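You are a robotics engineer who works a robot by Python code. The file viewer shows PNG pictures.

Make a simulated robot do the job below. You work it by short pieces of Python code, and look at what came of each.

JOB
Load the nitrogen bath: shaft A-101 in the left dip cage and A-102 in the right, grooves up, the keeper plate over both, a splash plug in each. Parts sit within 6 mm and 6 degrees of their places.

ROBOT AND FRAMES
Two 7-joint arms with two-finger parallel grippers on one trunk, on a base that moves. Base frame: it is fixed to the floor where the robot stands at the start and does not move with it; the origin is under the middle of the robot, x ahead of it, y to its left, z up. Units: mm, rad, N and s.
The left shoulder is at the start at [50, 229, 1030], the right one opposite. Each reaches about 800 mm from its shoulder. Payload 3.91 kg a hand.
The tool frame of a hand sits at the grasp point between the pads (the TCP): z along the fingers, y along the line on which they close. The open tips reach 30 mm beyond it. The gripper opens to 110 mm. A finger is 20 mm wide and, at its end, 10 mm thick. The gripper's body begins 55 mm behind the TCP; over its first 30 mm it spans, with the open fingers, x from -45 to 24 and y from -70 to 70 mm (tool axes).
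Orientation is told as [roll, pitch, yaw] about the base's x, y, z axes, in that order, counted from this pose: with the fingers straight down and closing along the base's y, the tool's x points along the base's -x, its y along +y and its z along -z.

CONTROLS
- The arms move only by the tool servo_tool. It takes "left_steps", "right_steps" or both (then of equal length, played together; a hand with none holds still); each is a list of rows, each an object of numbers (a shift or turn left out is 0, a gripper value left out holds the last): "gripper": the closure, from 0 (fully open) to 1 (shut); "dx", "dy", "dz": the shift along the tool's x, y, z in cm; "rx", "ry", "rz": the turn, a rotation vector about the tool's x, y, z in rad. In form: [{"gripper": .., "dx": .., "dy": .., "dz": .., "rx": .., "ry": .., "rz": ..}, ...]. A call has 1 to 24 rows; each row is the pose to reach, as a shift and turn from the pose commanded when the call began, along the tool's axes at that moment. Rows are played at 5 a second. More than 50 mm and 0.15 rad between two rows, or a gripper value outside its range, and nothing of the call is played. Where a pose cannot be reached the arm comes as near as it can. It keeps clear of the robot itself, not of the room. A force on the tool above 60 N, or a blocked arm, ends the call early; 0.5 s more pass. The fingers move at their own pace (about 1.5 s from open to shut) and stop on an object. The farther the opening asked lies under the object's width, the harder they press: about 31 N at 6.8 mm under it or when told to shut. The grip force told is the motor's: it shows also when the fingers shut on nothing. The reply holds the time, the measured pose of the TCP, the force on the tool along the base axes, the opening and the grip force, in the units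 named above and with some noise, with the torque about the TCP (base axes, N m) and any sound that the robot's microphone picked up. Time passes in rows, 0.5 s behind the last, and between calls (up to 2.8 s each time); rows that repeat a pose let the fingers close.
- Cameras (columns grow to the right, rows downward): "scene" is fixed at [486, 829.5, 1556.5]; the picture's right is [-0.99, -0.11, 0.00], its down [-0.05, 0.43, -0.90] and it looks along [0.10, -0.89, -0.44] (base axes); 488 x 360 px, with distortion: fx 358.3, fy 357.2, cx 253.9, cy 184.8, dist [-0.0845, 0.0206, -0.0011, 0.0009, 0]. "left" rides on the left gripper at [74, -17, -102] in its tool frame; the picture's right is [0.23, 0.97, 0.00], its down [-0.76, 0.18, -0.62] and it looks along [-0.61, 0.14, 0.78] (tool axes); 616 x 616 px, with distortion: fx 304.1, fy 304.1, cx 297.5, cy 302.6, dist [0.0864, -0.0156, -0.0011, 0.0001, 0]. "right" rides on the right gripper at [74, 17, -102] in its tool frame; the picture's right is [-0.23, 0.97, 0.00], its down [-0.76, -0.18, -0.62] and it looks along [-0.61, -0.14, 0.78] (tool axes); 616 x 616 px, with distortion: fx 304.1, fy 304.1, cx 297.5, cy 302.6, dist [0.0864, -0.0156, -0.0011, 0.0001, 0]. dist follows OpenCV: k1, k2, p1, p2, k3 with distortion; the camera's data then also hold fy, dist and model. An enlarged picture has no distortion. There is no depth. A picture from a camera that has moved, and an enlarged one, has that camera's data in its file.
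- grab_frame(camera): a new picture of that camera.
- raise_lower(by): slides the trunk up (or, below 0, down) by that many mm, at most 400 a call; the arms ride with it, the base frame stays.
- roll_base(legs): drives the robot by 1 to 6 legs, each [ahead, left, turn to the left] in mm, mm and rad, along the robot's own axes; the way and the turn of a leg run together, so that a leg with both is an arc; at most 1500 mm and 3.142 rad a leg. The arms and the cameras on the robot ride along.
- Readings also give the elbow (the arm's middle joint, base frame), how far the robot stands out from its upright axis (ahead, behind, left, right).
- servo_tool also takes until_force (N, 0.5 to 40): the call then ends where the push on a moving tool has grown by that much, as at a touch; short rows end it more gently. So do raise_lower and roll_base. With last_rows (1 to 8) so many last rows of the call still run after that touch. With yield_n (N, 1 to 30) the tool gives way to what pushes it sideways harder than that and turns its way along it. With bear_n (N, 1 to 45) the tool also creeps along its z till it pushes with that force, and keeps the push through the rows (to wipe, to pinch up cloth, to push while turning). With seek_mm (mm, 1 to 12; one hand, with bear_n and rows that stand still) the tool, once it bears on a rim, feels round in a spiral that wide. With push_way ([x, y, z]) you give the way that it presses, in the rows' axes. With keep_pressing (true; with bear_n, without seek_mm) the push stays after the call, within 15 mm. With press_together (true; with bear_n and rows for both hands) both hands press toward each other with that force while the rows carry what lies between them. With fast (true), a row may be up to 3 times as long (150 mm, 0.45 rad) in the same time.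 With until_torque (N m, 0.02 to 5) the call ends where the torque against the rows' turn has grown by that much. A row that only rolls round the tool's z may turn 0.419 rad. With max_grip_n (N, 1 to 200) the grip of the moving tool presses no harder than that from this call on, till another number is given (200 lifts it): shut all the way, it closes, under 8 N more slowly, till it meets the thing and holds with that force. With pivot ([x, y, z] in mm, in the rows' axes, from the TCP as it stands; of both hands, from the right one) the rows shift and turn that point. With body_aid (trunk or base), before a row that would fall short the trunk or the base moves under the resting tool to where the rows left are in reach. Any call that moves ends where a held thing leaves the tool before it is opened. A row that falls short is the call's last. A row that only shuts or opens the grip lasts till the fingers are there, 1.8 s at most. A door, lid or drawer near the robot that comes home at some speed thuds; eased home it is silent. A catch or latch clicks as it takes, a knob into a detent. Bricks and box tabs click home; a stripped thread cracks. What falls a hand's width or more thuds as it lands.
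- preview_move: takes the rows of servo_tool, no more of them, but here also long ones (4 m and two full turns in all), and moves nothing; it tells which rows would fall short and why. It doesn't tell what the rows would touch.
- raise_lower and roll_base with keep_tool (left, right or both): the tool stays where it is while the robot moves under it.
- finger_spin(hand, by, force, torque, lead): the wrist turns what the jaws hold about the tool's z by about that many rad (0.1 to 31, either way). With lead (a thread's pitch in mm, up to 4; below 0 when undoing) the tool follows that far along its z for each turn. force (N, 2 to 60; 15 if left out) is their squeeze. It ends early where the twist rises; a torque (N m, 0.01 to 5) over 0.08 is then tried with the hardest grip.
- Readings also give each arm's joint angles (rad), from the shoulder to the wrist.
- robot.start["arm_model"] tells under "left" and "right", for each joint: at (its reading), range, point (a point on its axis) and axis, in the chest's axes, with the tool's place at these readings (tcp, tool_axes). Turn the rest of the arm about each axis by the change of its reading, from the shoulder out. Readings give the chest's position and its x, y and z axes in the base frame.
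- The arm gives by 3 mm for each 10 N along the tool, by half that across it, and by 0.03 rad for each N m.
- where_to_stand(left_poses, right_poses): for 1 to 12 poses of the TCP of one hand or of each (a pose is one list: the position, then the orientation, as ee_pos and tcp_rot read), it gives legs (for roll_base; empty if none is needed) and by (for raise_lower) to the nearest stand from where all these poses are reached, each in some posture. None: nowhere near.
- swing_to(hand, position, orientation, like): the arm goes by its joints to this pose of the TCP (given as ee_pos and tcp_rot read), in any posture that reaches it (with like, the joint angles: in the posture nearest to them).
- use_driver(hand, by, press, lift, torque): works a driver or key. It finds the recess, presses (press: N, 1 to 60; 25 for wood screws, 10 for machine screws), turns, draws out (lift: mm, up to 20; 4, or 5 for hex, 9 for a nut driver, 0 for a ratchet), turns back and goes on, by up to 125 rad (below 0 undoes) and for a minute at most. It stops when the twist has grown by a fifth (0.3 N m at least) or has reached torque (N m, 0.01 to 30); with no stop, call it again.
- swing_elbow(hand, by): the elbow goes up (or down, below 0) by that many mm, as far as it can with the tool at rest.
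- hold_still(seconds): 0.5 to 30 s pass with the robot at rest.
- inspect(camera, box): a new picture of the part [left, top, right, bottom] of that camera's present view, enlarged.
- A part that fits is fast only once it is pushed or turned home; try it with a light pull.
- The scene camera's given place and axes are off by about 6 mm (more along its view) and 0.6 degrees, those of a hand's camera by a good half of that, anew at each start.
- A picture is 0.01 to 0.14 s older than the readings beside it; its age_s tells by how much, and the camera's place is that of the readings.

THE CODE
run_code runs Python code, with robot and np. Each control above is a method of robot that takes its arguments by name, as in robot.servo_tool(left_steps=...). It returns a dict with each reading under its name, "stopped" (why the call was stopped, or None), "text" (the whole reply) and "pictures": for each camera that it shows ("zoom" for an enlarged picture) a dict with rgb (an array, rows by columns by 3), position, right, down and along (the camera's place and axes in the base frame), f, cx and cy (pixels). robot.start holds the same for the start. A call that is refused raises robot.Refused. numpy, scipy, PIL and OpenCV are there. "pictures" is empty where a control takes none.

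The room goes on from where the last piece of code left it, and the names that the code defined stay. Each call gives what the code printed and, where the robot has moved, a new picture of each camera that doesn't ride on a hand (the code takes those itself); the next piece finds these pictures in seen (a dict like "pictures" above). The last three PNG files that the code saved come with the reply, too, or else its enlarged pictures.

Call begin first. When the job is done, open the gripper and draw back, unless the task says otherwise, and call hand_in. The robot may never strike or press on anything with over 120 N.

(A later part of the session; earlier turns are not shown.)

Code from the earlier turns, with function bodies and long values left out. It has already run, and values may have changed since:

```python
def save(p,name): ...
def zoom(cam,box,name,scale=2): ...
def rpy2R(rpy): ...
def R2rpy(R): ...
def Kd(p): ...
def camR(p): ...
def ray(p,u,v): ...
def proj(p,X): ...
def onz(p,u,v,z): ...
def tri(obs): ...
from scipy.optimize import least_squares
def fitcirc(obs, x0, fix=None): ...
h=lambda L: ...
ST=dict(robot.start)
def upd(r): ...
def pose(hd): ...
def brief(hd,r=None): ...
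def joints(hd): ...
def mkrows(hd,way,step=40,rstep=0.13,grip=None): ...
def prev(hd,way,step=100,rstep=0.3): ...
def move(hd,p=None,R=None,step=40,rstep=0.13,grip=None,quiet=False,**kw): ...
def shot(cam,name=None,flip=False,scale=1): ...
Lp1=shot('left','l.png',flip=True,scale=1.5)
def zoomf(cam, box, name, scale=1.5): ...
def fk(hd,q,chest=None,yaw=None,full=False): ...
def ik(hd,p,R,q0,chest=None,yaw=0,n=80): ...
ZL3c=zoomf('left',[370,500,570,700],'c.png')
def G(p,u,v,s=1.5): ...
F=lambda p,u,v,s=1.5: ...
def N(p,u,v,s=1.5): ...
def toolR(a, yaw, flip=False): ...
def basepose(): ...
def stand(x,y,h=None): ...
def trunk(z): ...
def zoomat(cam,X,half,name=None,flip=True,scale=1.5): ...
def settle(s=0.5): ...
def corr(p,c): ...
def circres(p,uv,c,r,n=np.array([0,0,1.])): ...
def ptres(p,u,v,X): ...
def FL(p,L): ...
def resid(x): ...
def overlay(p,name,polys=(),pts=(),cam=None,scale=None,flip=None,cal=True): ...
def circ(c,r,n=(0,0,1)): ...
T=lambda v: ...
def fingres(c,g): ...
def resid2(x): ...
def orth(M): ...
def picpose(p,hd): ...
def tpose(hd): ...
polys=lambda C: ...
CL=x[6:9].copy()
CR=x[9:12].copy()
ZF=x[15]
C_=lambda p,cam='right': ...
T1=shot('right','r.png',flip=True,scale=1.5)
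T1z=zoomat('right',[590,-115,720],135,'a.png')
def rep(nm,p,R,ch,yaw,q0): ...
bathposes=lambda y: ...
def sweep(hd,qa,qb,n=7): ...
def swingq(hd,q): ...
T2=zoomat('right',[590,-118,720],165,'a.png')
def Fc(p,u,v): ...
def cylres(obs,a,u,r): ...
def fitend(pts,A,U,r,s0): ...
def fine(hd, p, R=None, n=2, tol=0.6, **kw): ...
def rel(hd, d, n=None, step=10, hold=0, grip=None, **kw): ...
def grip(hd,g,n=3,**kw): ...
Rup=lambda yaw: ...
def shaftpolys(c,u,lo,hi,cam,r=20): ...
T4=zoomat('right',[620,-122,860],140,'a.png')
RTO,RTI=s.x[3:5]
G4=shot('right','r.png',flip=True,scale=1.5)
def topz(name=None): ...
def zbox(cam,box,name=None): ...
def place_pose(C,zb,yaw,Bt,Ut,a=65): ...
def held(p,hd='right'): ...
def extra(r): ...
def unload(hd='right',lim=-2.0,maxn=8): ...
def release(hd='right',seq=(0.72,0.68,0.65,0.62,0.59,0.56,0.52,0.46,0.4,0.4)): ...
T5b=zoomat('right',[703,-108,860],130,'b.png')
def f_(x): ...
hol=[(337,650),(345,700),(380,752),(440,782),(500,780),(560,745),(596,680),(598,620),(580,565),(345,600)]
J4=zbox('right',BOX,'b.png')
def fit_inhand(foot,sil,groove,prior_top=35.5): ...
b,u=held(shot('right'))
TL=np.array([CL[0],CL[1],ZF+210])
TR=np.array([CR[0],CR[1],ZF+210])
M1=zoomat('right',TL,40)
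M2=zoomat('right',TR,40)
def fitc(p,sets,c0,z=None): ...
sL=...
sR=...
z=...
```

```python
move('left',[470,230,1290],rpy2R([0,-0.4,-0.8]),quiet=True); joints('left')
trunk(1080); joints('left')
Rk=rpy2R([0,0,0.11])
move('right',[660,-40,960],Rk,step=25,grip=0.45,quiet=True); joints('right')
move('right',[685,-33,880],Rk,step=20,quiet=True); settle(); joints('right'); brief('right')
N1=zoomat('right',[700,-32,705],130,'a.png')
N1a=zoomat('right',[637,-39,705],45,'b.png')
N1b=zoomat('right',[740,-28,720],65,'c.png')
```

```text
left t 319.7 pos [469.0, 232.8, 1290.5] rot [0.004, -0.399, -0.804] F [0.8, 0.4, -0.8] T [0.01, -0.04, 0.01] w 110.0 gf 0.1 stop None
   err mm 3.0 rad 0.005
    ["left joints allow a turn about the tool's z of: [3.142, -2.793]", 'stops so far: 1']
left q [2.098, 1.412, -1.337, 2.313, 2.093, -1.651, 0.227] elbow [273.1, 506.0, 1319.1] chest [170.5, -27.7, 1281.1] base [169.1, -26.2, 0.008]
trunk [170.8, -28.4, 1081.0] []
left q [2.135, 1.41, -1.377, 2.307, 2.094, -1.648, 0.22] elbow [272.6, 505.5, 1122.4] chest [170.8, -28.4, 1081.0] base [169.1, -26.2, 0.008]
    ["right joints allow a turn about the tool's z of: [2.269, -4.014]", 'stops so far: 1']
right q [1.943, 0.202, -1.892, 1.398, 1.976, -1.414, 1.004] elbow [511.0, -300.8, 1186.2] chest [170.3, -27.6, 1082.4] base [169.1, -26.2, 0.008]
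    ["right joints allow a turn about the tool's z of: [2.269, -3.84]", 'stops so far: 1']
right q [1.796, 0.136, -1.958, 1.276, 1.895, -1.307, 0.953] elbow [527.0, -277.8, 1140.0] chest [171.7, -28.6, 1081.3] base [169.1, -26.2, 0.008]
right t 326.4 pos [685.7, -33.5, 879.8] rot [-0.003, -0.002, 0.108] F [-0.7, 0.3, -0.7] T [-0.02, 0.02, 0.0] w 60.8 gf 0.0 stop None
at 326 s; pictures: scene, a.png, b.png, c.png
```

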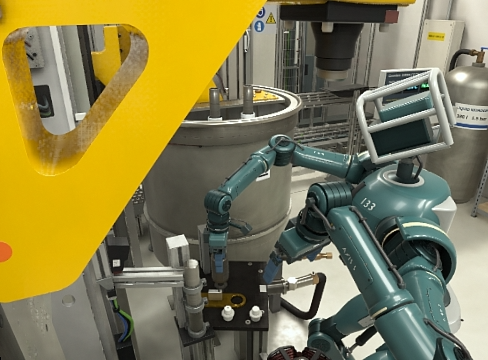

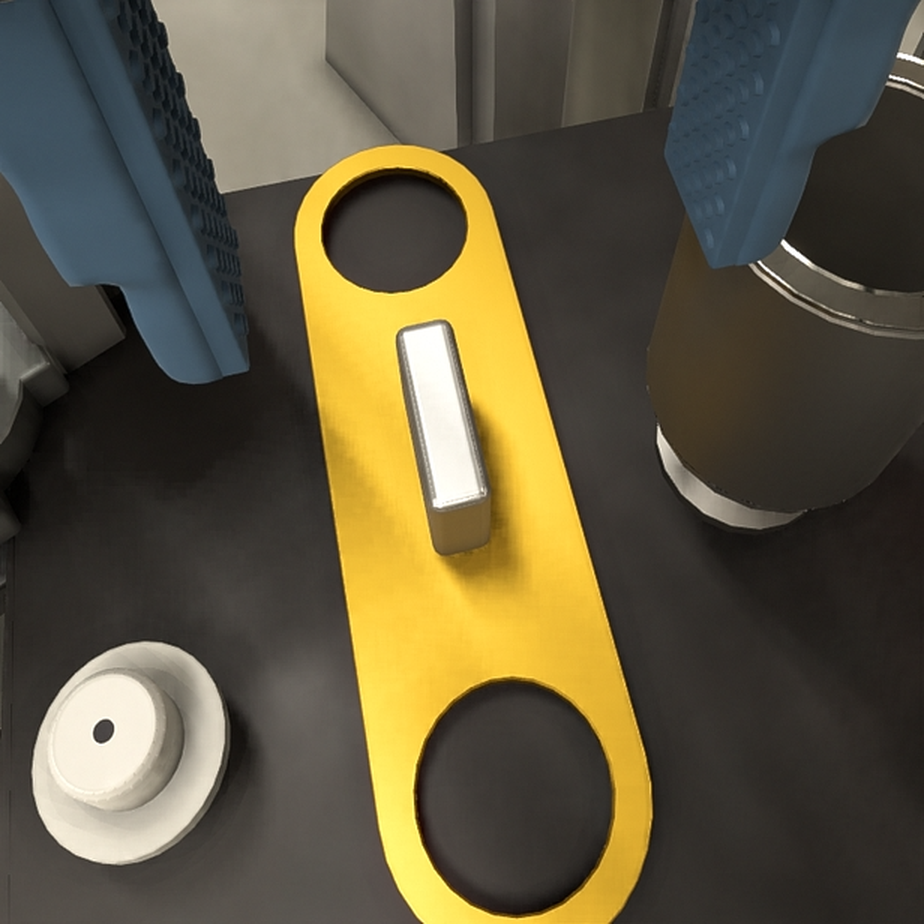

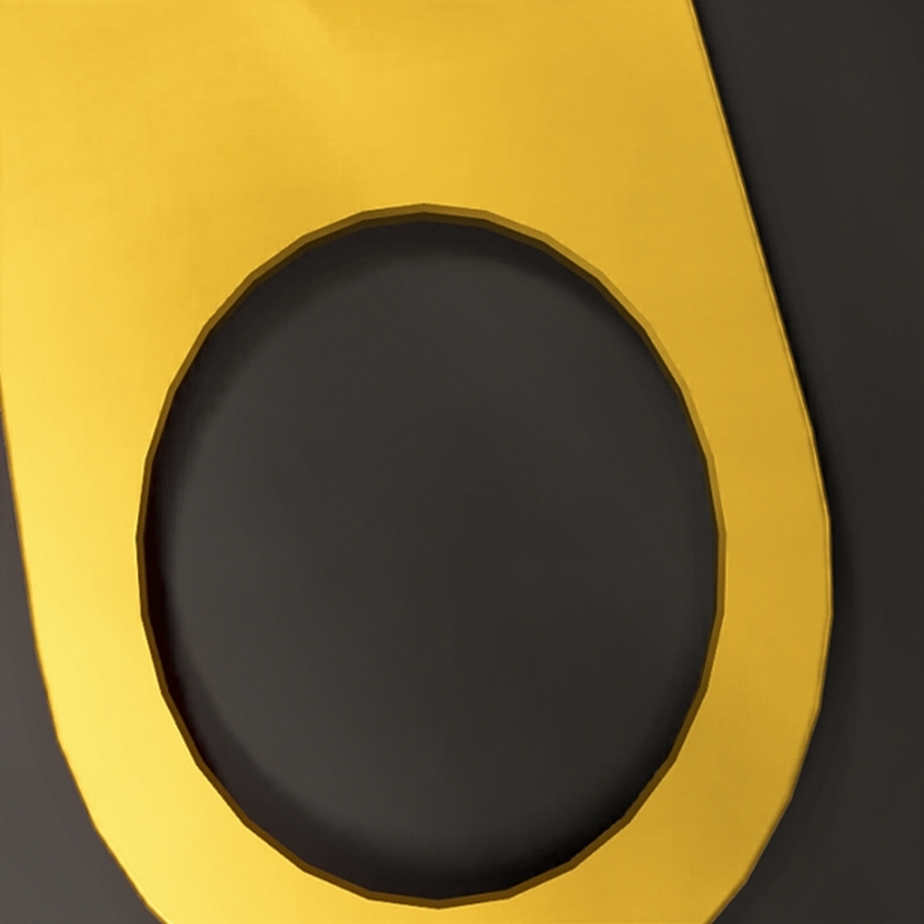

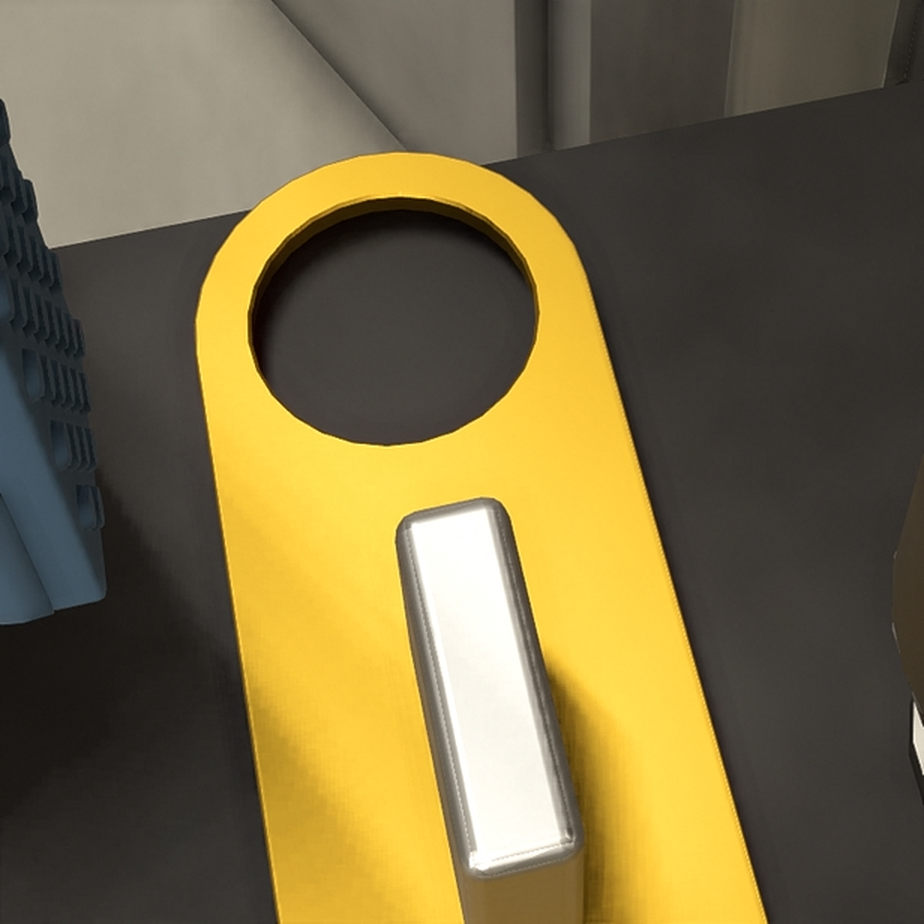

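```python
hn=[(425,204),(490,211),(603,272),(685,385),(725,535),(710,690),(628,824),(510,898),(438,909),(367,900),(243,829),(160,693),(136,541),(170,387),(247,276),(362,210)]
hf=[(248,312),(262,268),(310,218),(400,195),(460,205),(520,255),(539,315),(520,372),(460,427),(390,445),(320,431),(262,376)]
def f_(x):
    c=np.array(x[:3]); d=np.array([np.cos(x[3]),np.sin(x[3]),0]); return np.r_[circres(C_(N1a),FL(N1a,hn),c-d*x[5]/2,x[4]),circres(C_(N1b),FL(N1b,hf),c+d*x[5]/2,x[4]),(x[2]-705)*0.3]
s=least_squares(f_,[707,-31,705,0.11,21.5,140]); print(s.x,np.abs(s.fun).max()); KC=s.x[:3].copy(); KY=s.x[3]
print('tab near top',tri([Fc(N1b,521,872),Fc(T2,161,214),Fc(T4,234,561),Fc(T1z,203,281)]))
print('tab far top',tri([Fc(N1b,450,508),Fc(T4,251,454),Fc(T1z,190,192)]))
print('tab base near',tri([Fc(N1,463,552),Fc(T2,186,275),Fc(T4,250,623),Fc(T1z,224,318)]))
print('plug far',tri([Fc(N1,103,731),Fc(T1z,7,402),Fc(G4,200,693)]))
p=N1; pr=shot('right'); P_,R_=picpose(pr,'right')
for uv in ((90,463),(830,343)):
    o,w=ray(*Fc(pr,*uv)); ot=R_.T@(o-P_); wt=R_.T@w
    print('body corner',ot+wt*(-55-ot[2])/wt[2],ot+wt*(24-ot[0])/wt[0])
hp=[(752,265),(790,300),(840,323),(900,335),(900,55)]
print('holder',tri([Fc(T5b,468,655),Fc(J4,468,745)]))
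s=least_squares(lambda x:np.r_[circres(C_(T5b),FL(T5b,hol),x[:3],x[3]),circres(C_(N1),FL(N1,hp),x[:3],x[3]),circres(C_(T1z),FL(T1z,[(272,85),(285,112),(330,137),(390,122),(425,80),(423,45)]),x[:3],x[3])],[703,-107,828,28]); print(s.x,s.fun.round(1))
HC=s.x.copy(); d=np.array([np.cos(KY),np.sin(KY)]); n=np.array([-d[1],d[0]]); print('holder along/lateral',(HC[:2]-KC[:2])@d,(HC[:2]-KC[:2])@n)
```

```text
[706.909 -29.782 705.033   0.109  21.461 141.735] 0.43357289534049986
tab near top (array([685. , -31.9, 742.7]), [0.9, 1.0, 1.2, 0.9])
tab far top (array([725.5, -27.8, 746.8]), [0.2, 0.2, 0.4])
tab base near (array([684.4, -32. , 710.8]), [0.5, 1.6, 1.5, 0.6])
plug far (array([651.3,  39.2, 745.7]), [0.4, 0.9, 0.7])
body corner [ 20.77   56.121 -55.   ] [ 24.     53.522 -58.103]
body corner [ 20.826 -57.237 -55.   ] [ 24.    -52.755 -58.052]
holder (array([ 722.1, -104.2,  783.2]), [0.4, 0.4])
[ 706.554 -106.703  823.611   28.59 ] [-1.  -0.5 -0.3 -0.3 -0.   0.5  0.8  0.5  0.7 -1.2  0.1  0.9  0.9  1.1  0.6  1.4 -0.1  0.  -1.3 -1.8 -0.7]
holder along/lateral -8.750950358115782 -76.42257721012676
at 326 s; pictures: none, as the robot has not moved
```

```python
def al(X): X=np.array(X); return ((X[:2]-KC[:2])@d).round(1),((X[:2]-KC[:2])@n).round(1),X[2]
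for nm,o in [('lug low',[Fc(G4,205,660),F(Lp1,474,763),Fc(T1,210,638)]),('lug mid',[Fc(G4,148,540),F(Lp1,490,668),Fc(T1,158,575)]),('lug top',[F(Lp1,500,602),Fc(T1,95,520)]),
  ('post foot a',[Fc(T4,124,458),Fc(T5b,29,675),F(ZL3c,225,219)]),('post foot b',[Fc(T4,167,441),Fc(T5b,84,647),F(ZL3c,287,191)])]:
    X,e=tri(o); print(nm,X,e,al(X))
```

```text
lug low [698.1  80.8 714.5] [0.8, 3.0, 3.2] (np.float64(3.3), np.float64(110.9), np.float64(714.5))
lug mid [702.6  80.5 811.6] [1.6, 2.5, 3.5] (np.float64(7.8), np.float64(110.1), np.float64(811.6))
lug top [702.1  82.  881.8] [4.7, 4.7] (np.float64(7.4), np.float64(111.6), np.float64(881.8))
post foot a [756.   41.6 706.3] [1.0, 2.4, 2.5] (np.float64(56.6), np.float64(65.6), np.float64(706.3))
post foot b [763.9  25.7 707.4] [0.9, 1.9, 2.1] (np.float64(62.7), np.float64(48.9), np.float64(707.4))
at 326 s; pictures: none, as the robot has not moved
```

```python
d3=np.r_[d,0];n3=np.r_[n,0]; Rk=rpy2R([0,0,KY])
Pk=KC-12*d3+16*n3; Pk[2]=750
move('right',Pk+[0,0,90],Rk,step=12,quiet=True,until_force=5); fine('right',Pk+[0,0,90],Rk)
def boxpoly(P_,R_,x0,x1,y0,y1,z0,z1):
    c=lambda x,y,z:P_+R_@np.array([x,y,z]); return np.array([c(x0,y0,z0),c(x1,y0,z0),c(x1,y1,z0),c(x0,y1,z0),c(x0,y0,z0),c(x0,y0,z1),c(x1,y0,z1),c(x1,y0,z0),c(x1,y0,z1),c(x1,y1,z1),c(x1,y1,z0),c(x1,y1,z1),c(x0,y1,z1),c(x0,y1,z0),c(x0,y1,z1),c(x0,y0,z1)])
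P_,R_=tpose('right')
z=zoomat('left',P_+[0,0,20],110); overlay(z,'a.png',[boxpoly(P_,R_,-45,24,-56,56,-55,-85)])
z=zoomat('scene',P_+[0,0,40],55); overlay(z,'b.png',[boxpoly(P_,R_,-45,24,-56,56,-55,-85)])
```

```text
["right joints allow a turn about the tool's z of: [2.094, -3.84]", 'stops so far: 1']
right t 330.0 pos [691.5, -16.0, 840.1] rot [0.003, -0.007, 0.104] F [0.2, -0.1, -0.2] T [0.03, -0.04, 0.01] w 60.8 gf 0.1 stop None
at 330 s; pictures: scene, a.png, b.png
```

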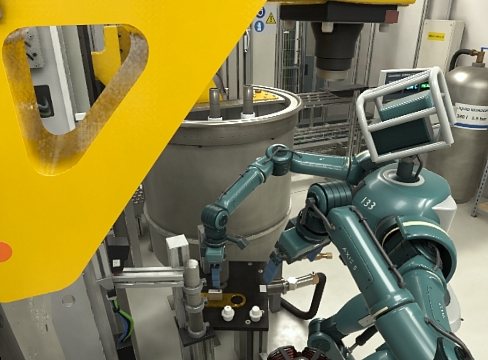

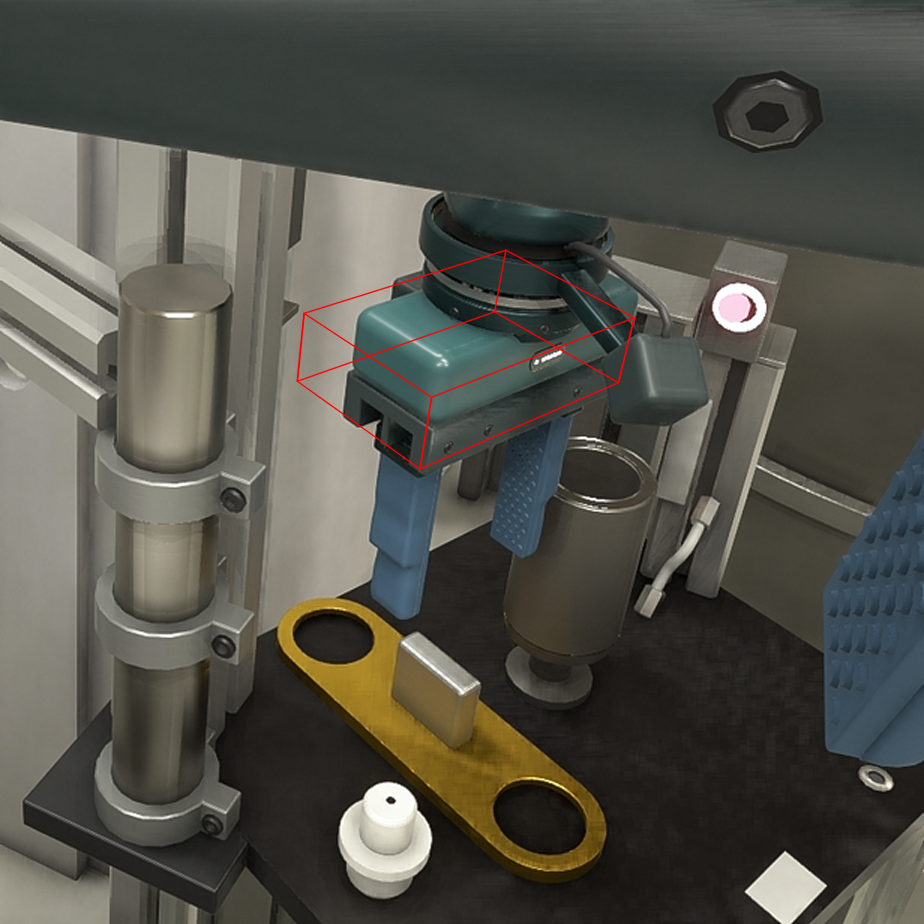

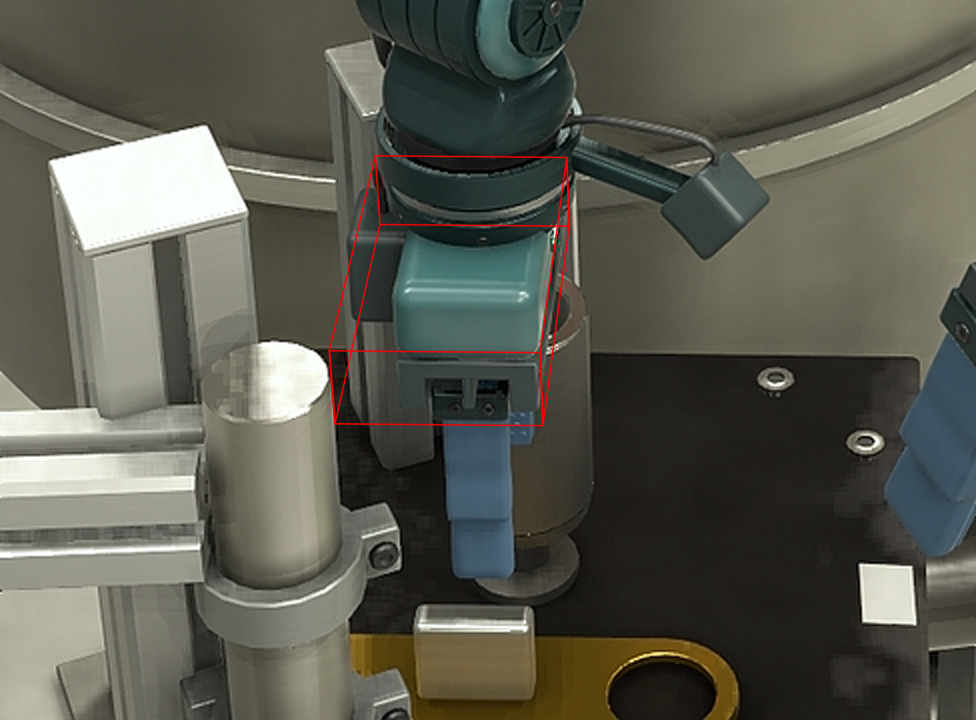

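```python
Pk=KC-6*d3+16*n3; Pk[2]=748
fine('right',Pk+[0,0,90],Rk)
rel('right',[0,0,-50],step=5,until_force=4,hold=2)
if not ST['stopped']:
    fine('right',Pk+[0,0,40],Rk,n=1)
    rel('right',[0,0,-40],step=3,until_force=4,hold=2)
settle(); brief('right'); print(al(tpose('right')[0]))
z=zoomat('left',[700,-30,780],90,'a.png')
shot('right','r.png',flip=True,scale=1.5)
```

```text
right t 331.4 pos [699.9, -13.6, 838.6] rot [0.001, -0.003, 0.106] F [-0.7, -0.7, -0.6] T [0.01, 0.0, -0.01] w 60.8 gf 0.1 stop None
right t 334.0 pos [698.7, -13.9, 788.9] rot [0.001, -0.003, 0.106] F [0.0, -0.7, 1.3] T [0.01, 0.02, 0.01] w 60.8 gf 0.1 stop None
right t 334.7 pos [699.5, -15.7, 787.5] rot [0.001, -0.003, 0.106] F [0.0, 0.9, 0.3] T [-0.01, 0.0, 0.01] w 60.8 gf 0.0 stop None
right t 338.1 pos [700.3, -13.8, 746.3] rot [0.001, -0.003, 0.106] F [-0.6, 1.1, -0.2] T [0.02, 0.01, -0.03] w 60.8 gf 0.0 stop None
right t 338.6 pos [700.4, -13.8, 746.5] rot [0.001, -0.003, 0.106] F [1.1, 0.1, -0.5] T [-0.02, 0.01, 0.01] w 60.8 gf 0.0 stop None
(np.float64(-5.6), np.float64(17.2), np.float64(747.2764635061503))
at 339 s; pictures: scene, a.png, r.png
```

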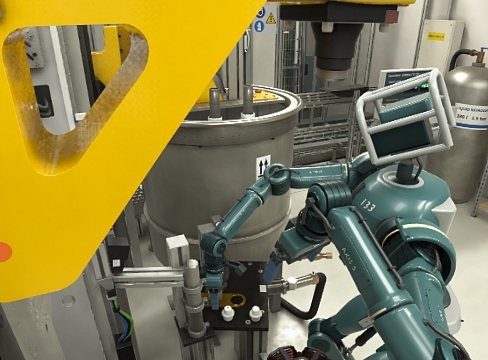

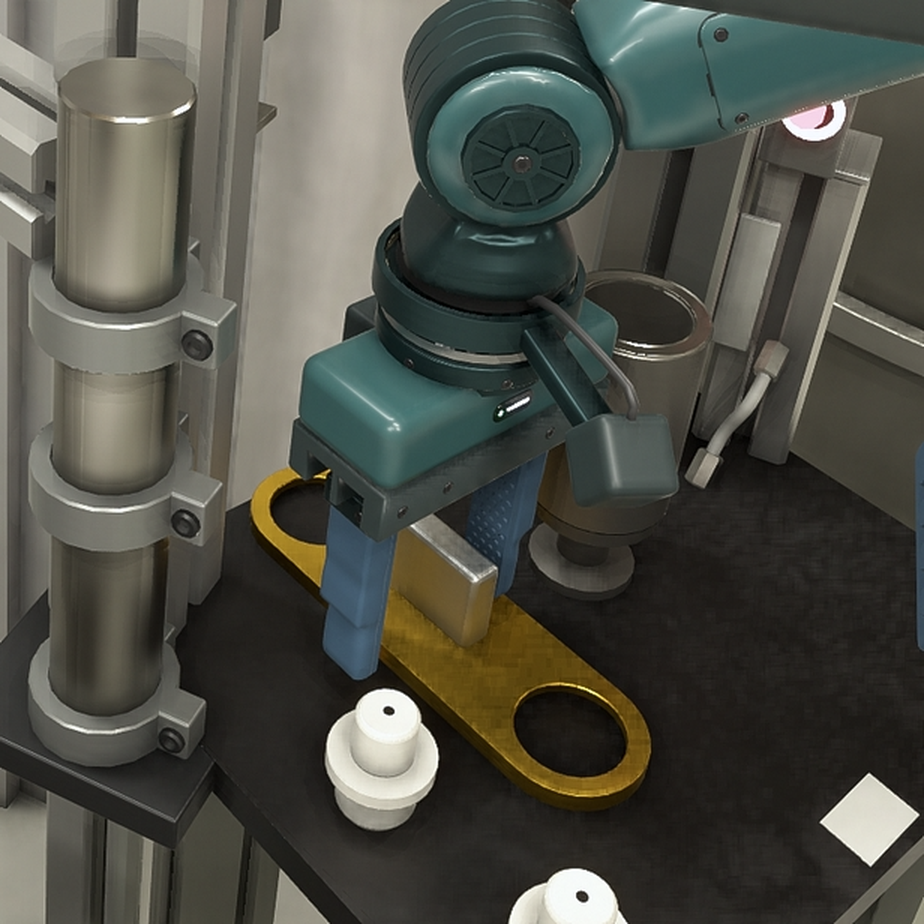

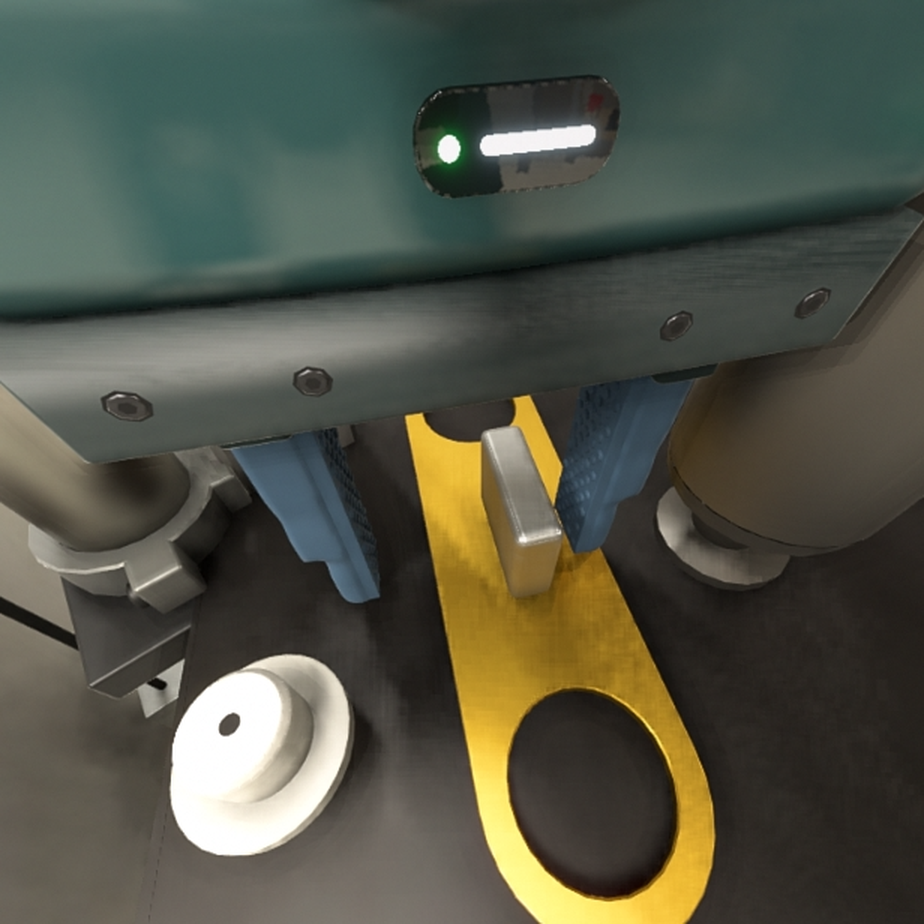

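```python
rel('right',-2.5*n3,n=3,until_force=4,hold=1)
r=upd(robot.servo_tool(right_steps=[{'gripper':float(g)} for g in list(np.linspace(0.49,0.93,14))+[1,1,1]])); brief('right'); print(extra(r))
settle(1); brief('right')
Pgk,Rgk=tpose('right'); print(al(Pgk),R2rpy(Rgk))
Q1=zbox('right',[140,0,400,260],'a.png')
rel('right',[0,0,10],step=2,hold=2,until_force=10); settle(1); brief('right')
Q2=zbox('right',[140,0,400,260],'b.png')
z=zoomat('left',[700,-20,760],70,'c.png')
```

```text
right t 339.6 pos [700.8, -14.9, 747.2] rot [0.001, -0.003, 0.106] F [-0.6, -0.2, 1.1] T [0.02, 0.03, 0.01] w 60.8 gf 0.1 stop None
right t 344.2 pos [701.1, -16.2, 748.6] rot [0.0, -0.001, 0.108] F [0.6, 0.5, 2.9] T [-0.15, -0.04, -0.03] w 13.7 gf 30.8 stop None
[]
right t 345.2 pos [701.1, -16.2, 748.6] rot [0.0, -0.001, 0.108] F [0.7, -0.2, 3.6] T [0.08, -0.09, 0.03] w 13.7 gf 31.3 stop None
(np.float64(-4.9), np.float64(14.4), np.float64(747.9526032680214)) [0.002 0.002 0.109]
right t 347.0 pos [701.4, -16.2, 757.6] rot [-0.002, 0.001, 0.108] F [0.4, 0.4, -4.0] T [-0.02, 0.05, -0.06] w 13.7 gf 31.6 stop None
right t 348.0 pos [701.3, -16.0, 757.5] rot [-0.002, 0.001, 0.108] F [-0.2, 0.2, -4.5] T [-0.01, 0.02, 0.02] w 13.7 gf 30.8 stop None
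at 348 s; pictures: scene, a.png, b.png, c.png
```

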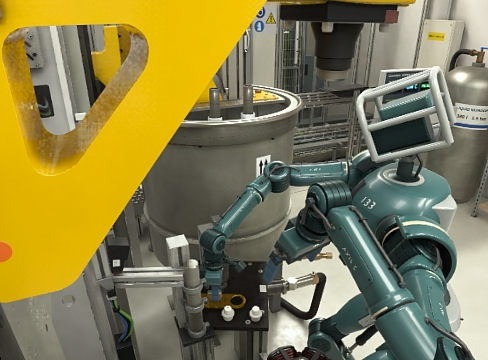

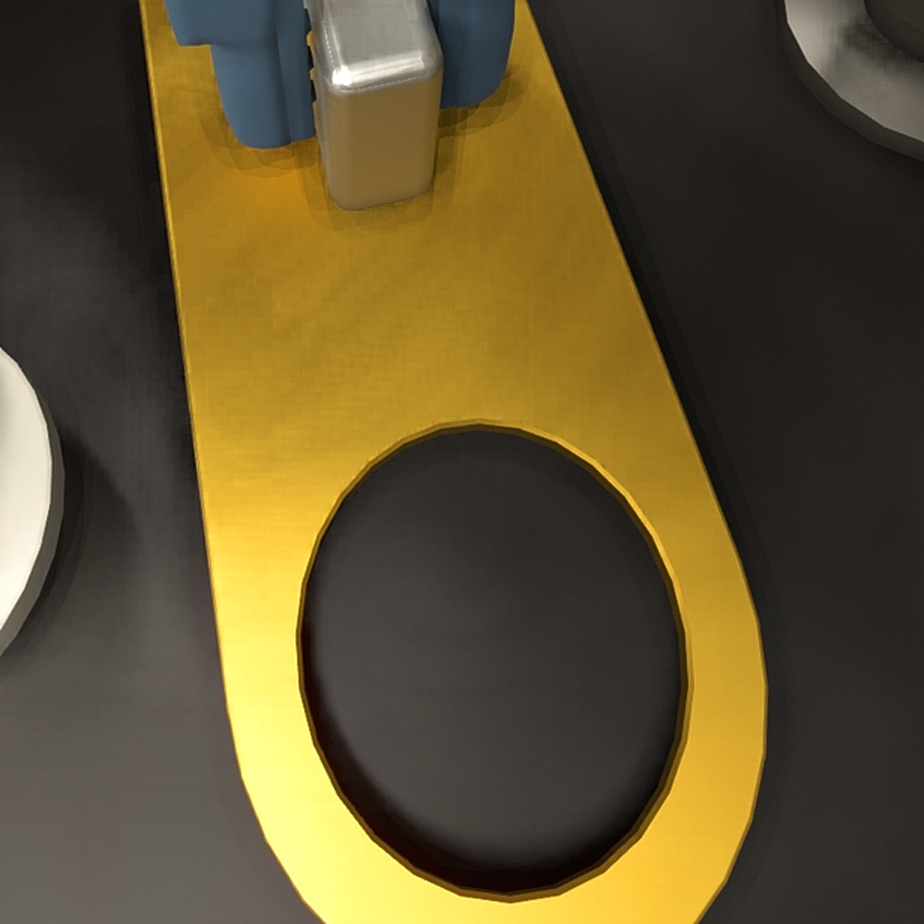

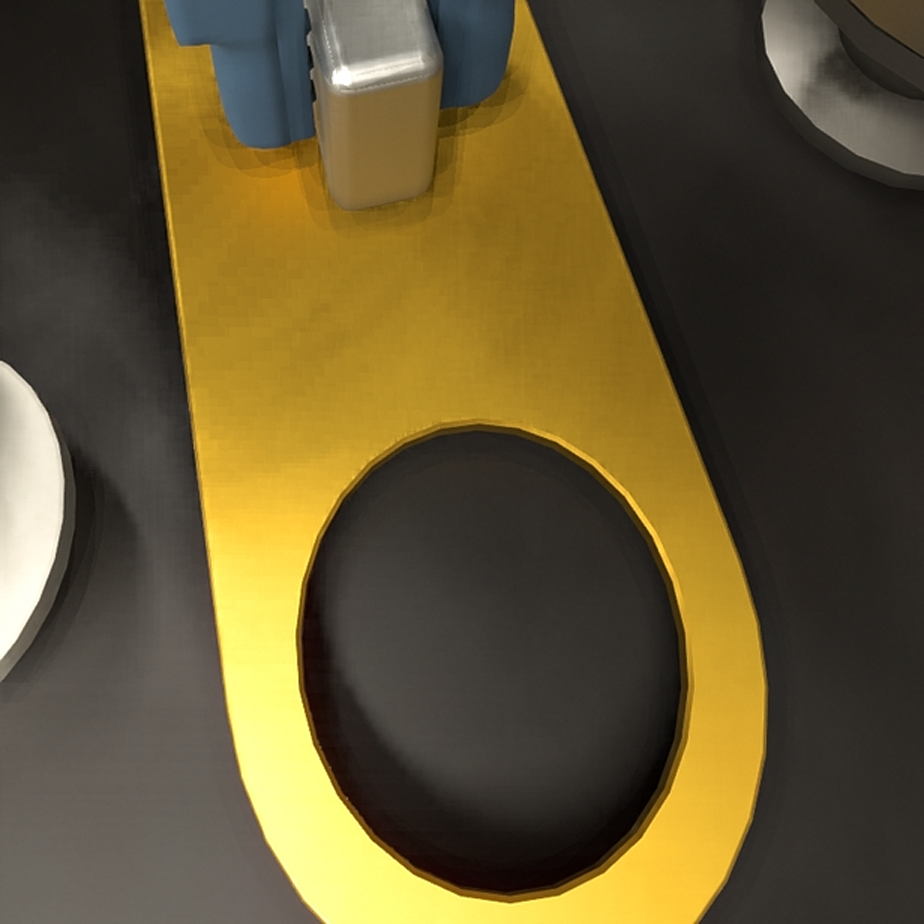

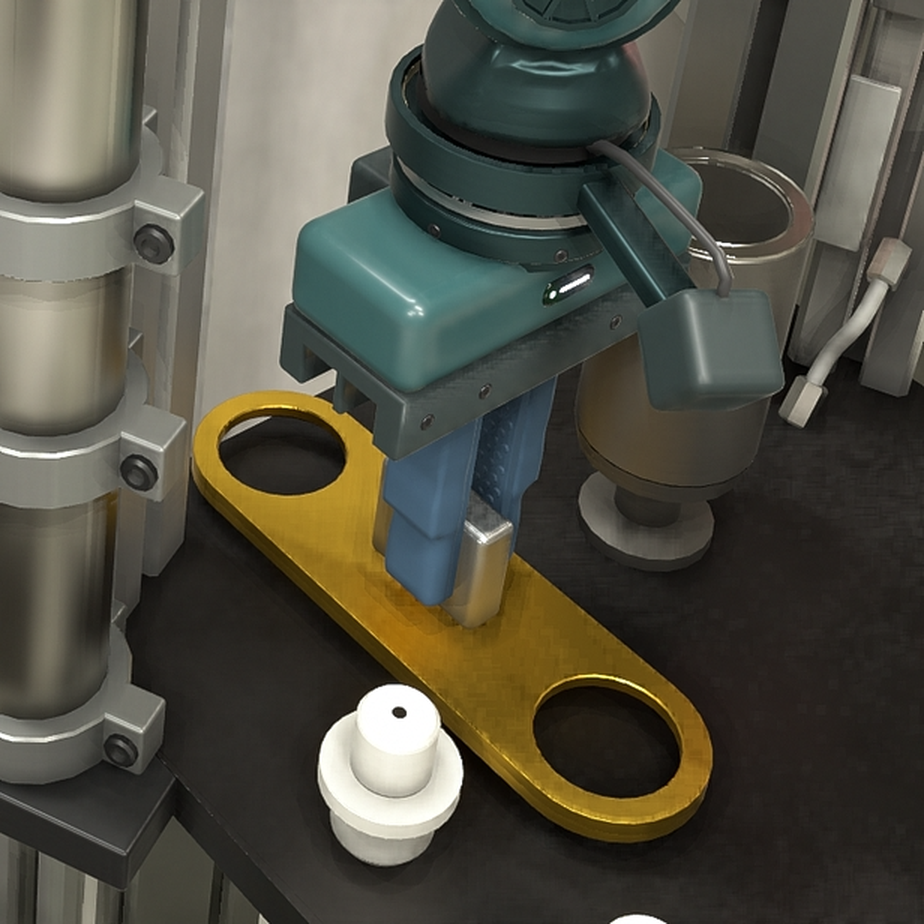

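```python
hq=[(478,419),(520,424),(596,462),(655,536),(686,635),(692,688),(672,785),(613,866),(556,895),(515,902),(470,897),(388,853),(325,762),(297,660),(300,600),(330,508),(392,443),(435,424)]
s=least_squares(lambda x:circres(C_(Q1),FL(Q1,hq),np.array([x[0],x[1],708.3]),x[2]),[635,-22,21.5]); print(s.x,np.abs(s.fun).max())
Hn=Rgk.T@(np.array([s.x[0],s.x[1],708.3])-Pgk); RH=s.x[2]; print('near hole in tool',Hn)
for L in ([(142,5),(183,360),(205,540),(222,680)],[(528,5),(640,290),(715,480),(752,585)]):
    E=np.array([Rgk.T@(onz(*Fc(Q1,*p),708.3)-Pgk) for p in L]); print(E[:,:2].round(2).tolist(),np.polyfit(E[:,0],E[:,1],1))
rel('right',[0,0,35],step=4,until_force=5,hold=1)
if not ST['stopped']: rel('right',-7*n3+[0,0,40],step=5,until_force=5,hold=1)
if not ST['stopped']: rel('right',[0,0,75],step=5,until_force=5,hold=1)
Q3=zbox('right',[140,0,400,260],'b.png')
```

```text
[635.706 -23.228  21.169] 0.33584333814096756
near hole in tool [65.086 -0.188 39.759]
[[-22.83, 28.52], [29.74, 28.84], [49.45, 28.82], [62.54, 28.83]] [ 0.004 28.64 ]
[[-9.35, -28.86], [34.61, -29.38], [56.91, -29.67], [67.39, -29.34]] [ -0.008 -29.004]
right t 350.4 pos [701.6, -16.2, 793.0] rot [0.0, 0.001, 0.108] F [0.3, 0.4, -2.8] T [0.03, 0.05, -0.03] w 13.7 gf 31.0 stop None
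right t 352.9 pos [700.9, -23.3, 833.2] rot [0.0, 0.001, 0.108] F [-0.4, -0.5, -3.9] T [-0.01, 0.0, 0.01] w 13.7 gf 31.4 stop None
right t 356.2 pos [702.6, -23.4, 908.1] rot [-0.002, -0.001, 0.108] F [-0.3, 0.1, -3.9] T [0.02, -0.02, 0.01] w 13.7 gf 31.0 stop None
at 356 s; pictures: scene, b.png
```

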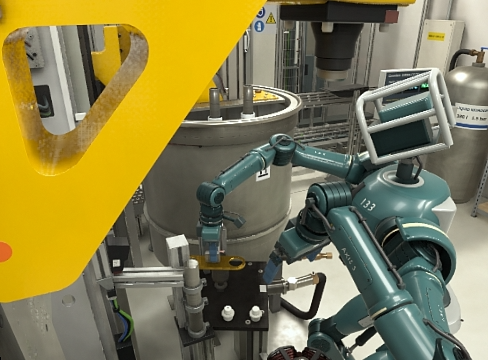

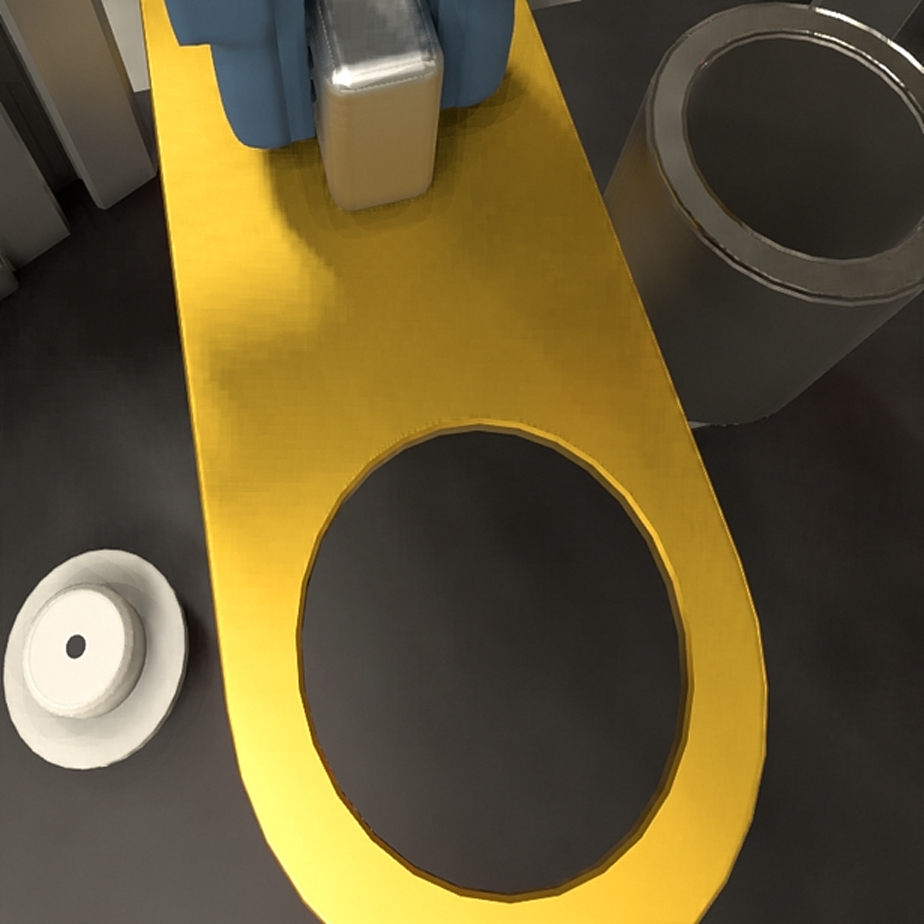

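```python
move('right',[670,-40,980],Rk,step=15,quiet=True)
move('right',[620,-170,1060],rpy2R([0,0,0.4]),step=20,rstep=0.06,quiet=True)
trunk(1280); brief('right')
Rk2=rpy2R([0,0,0.549])
prev('right',[([620,-200,1375],Rk2)],step=40)
move('right',[620,-200,1375],Rk2,step=15,rstep=0.06); joints('right')
stand(226,-203); brief('right')
TLm=np.array([793.2,-505.6,1295.7]); TRm=np.array([673.7,-578.5,1295.7])
def keeper_pose(zb,TLm,TRm):
    dv=TLm-TRm; yaw=np.arctan2(dv[1],dv[0])+0.002; R=rpy2R([0,0,yaw]); c=(TLm+TRm)/2; c[2]=zb
    return c-R@np.array([Hn[0]-70,Hn[1]+0.14,Hn[2]+8]),R
Pp,Rp=keeper_pose(1325,TLm,TRm); print(Pp)
prev('right',[(Pp,Rp),(Pp-[0,0,142],Rp)],step=30)
Q3=zbox('right',[140,0,400,260],'b.png')
```

```text
right t 357.9 pos [667.2, -39.9, 978.2] rot [-0.002, 0.001, 0.108] F [-0.1, 0.8, -4.7] T [-0.01, 0.06, 0.01] w 13.7 gf 30.8 stop None
   err mm 3.3 rad 0.003
    ["right joints allow a turn about the tool's z of: [2.443, -4.014]", 'stops so far: 1']
    ["right joints allow a turn about the tool's z of: [2.793, -3.665]", 'stops so far: 1']
trunk [171.1, -27.8, 1279.7] []
right t 363.2 pos [621.0, -168.3, 1264.1] rot [0.005, 0.0, 0.406] F [0.7, 0.3, -3.8] T [0.0, 0.02, -0.02] w 13.7 gf 30.9 stop None
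3 rows: every row is in reach
right t 365.2 pos [618.8, -201.2, 1376.9] rot [-0.008, 0.003, 0.544] F [-0.2, -0.4, -4.6] T [0.02, -0.01, 0.02] w 13.7 gf 31.2 stop None
   err mm 2.5 rad 0.010
    ["right joints allow a turn about the tool's z of: [2.967, -3.316]", 'stops so far: 1']
right q [2.309, 0.569, -1.749, 1.401, 2.147, -1.901, 0.337] elbow [426.1, -402.4, 1462.7] chest [171.0, -28.4, 1282.1] base [169.1, -26.2, 0.008]
stand [ 227.3   -199.8      0.007] None []
right t 367.7 pos [675.1, -373.1, 1377.6] rot [-0.007, 0.004, 0.54] F [-0.2, 0.4, -3.5] T [-0.01, -0.01, 0.0] w 13.7 gf 31.0 stop None
[ 729.235 -544.577 1372.759]
11 rows: every row is in reach
at 368 s; pictures: scene, b.png
```

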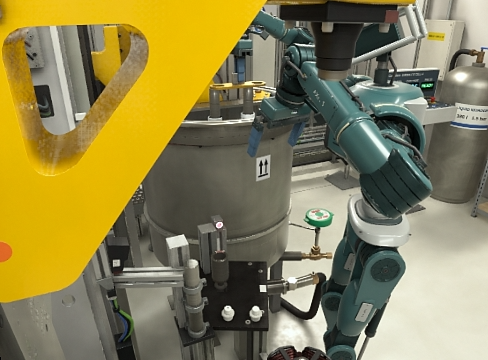

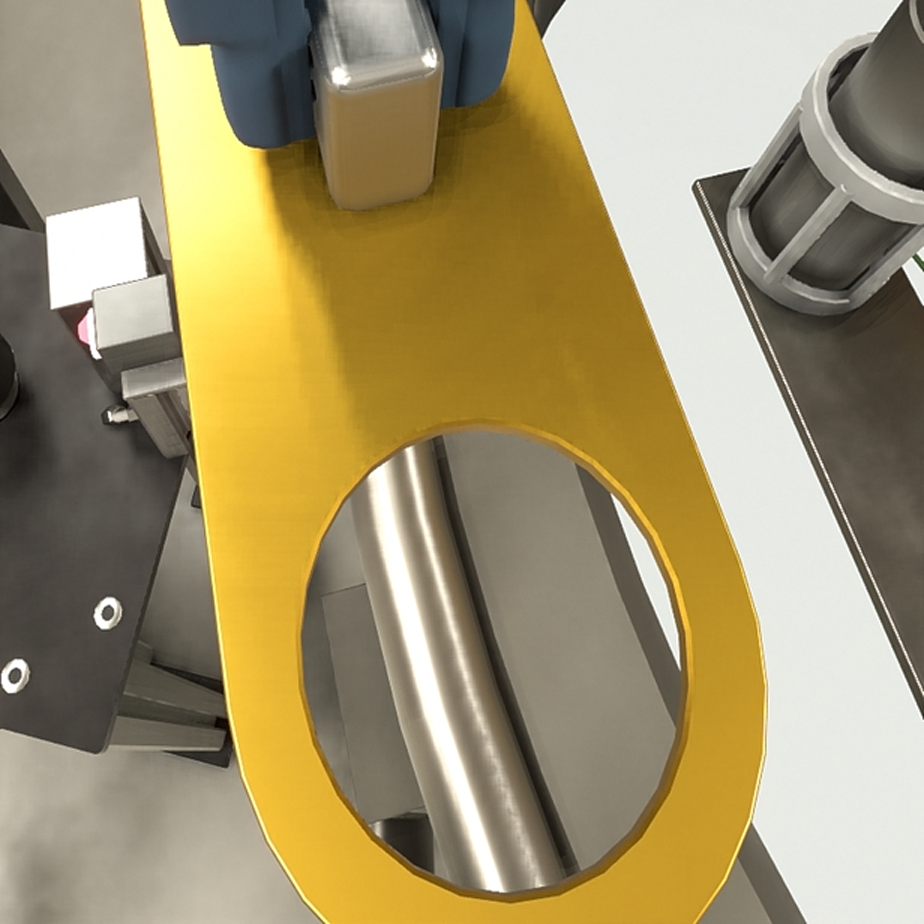

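```python
move('right',Pp,Rp,step=15,rstep=0.05,quiet=True); joints('right')
Pp2,Rp=keeper_pose(1308,TLm,TRm)
move('right',Pp2+[0,0,4],Rp,step=6,quiet=True)
prev('left',[([750,-260,1370],rpy2R([0,-0.45,-1.4]))],step=60)
move('left',[750,-260,1370],rpy2R([0,-0.45,-1.4]),step=30,quiet=True); joints('left')
fine('right',Pp2,Rp); settle()
def keeper_now(p=None):
    P_,R_=picpose(p or shot('right'),'right'); return P_+R_@Hn,P_+R_@(Hn+[-140,0.28,0]),R_
Q4=zbox('right',[180,0,340,160]); hn_,hf_,R_=keeper_now(Q4); print(hn_,hf_,R2rpy(R_))
overlay(Q4,'a.png',[circ(hn_,RH),circ(TRm,RTO),circ(TRm,RTI),circ([hn_[0],hn_[1],TRm[2]],RTI)])
Q5=zoomat('left',TLm,35); overlay(Q5,'b.png',[circ(hf_,RH),circ(TLm,RTO)])
Q6=zoomat('left',(TLm+TRm)/2,90); overlay(Q6,'c.png',[circ(hf_,RH),circ(TLm,RTO),circ(hn_,RH),circ(TRm,RTO)])
```

```text
["right joints allow a turn about the tool's z of: [3.316, -2.793]", 'stops so far: 1']
right q [2.328, 0.723, -1.967, 1.077, 2.004, -1.948, -0.218] elbow [462.9, -617.3, 1444.8] chest [227.3, -200.0, 1281.8] base [220.2, -200.7, 0.007]
    ["right joints allow a turn about the tool's z of: [3.316, -2.793]", 'stops so far: 1']
7 rows: every row is in reach
    ["left joints allow a turn about the tool's z of: [2.618, -3.665]", 'stops so far: 1']
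left q [2.014, 0.051, -1.407, 0.89, 2.018, -1.58, -0.436] elbow [555.5, 26.4, 1414.8] chest [226.5, -200.5, 1281.1] base [220.2, -200.7, 0.007]
right t 377.5 pos [730.4, -543.6, 1355.6] rot [-0.004, 0.006, 0.55] F [-0.4, -0.2, -4.4] T [0.0, 0.05, 0.02] w 13.7 gf 31.5 stop None
[ 674.112 -578.736 1316.231] [ 793.31  -505.316 1315.107] [-0.003  0.008  0.55 ]
at 378 s; pictures: scene, a.png, b.png, c.png
```

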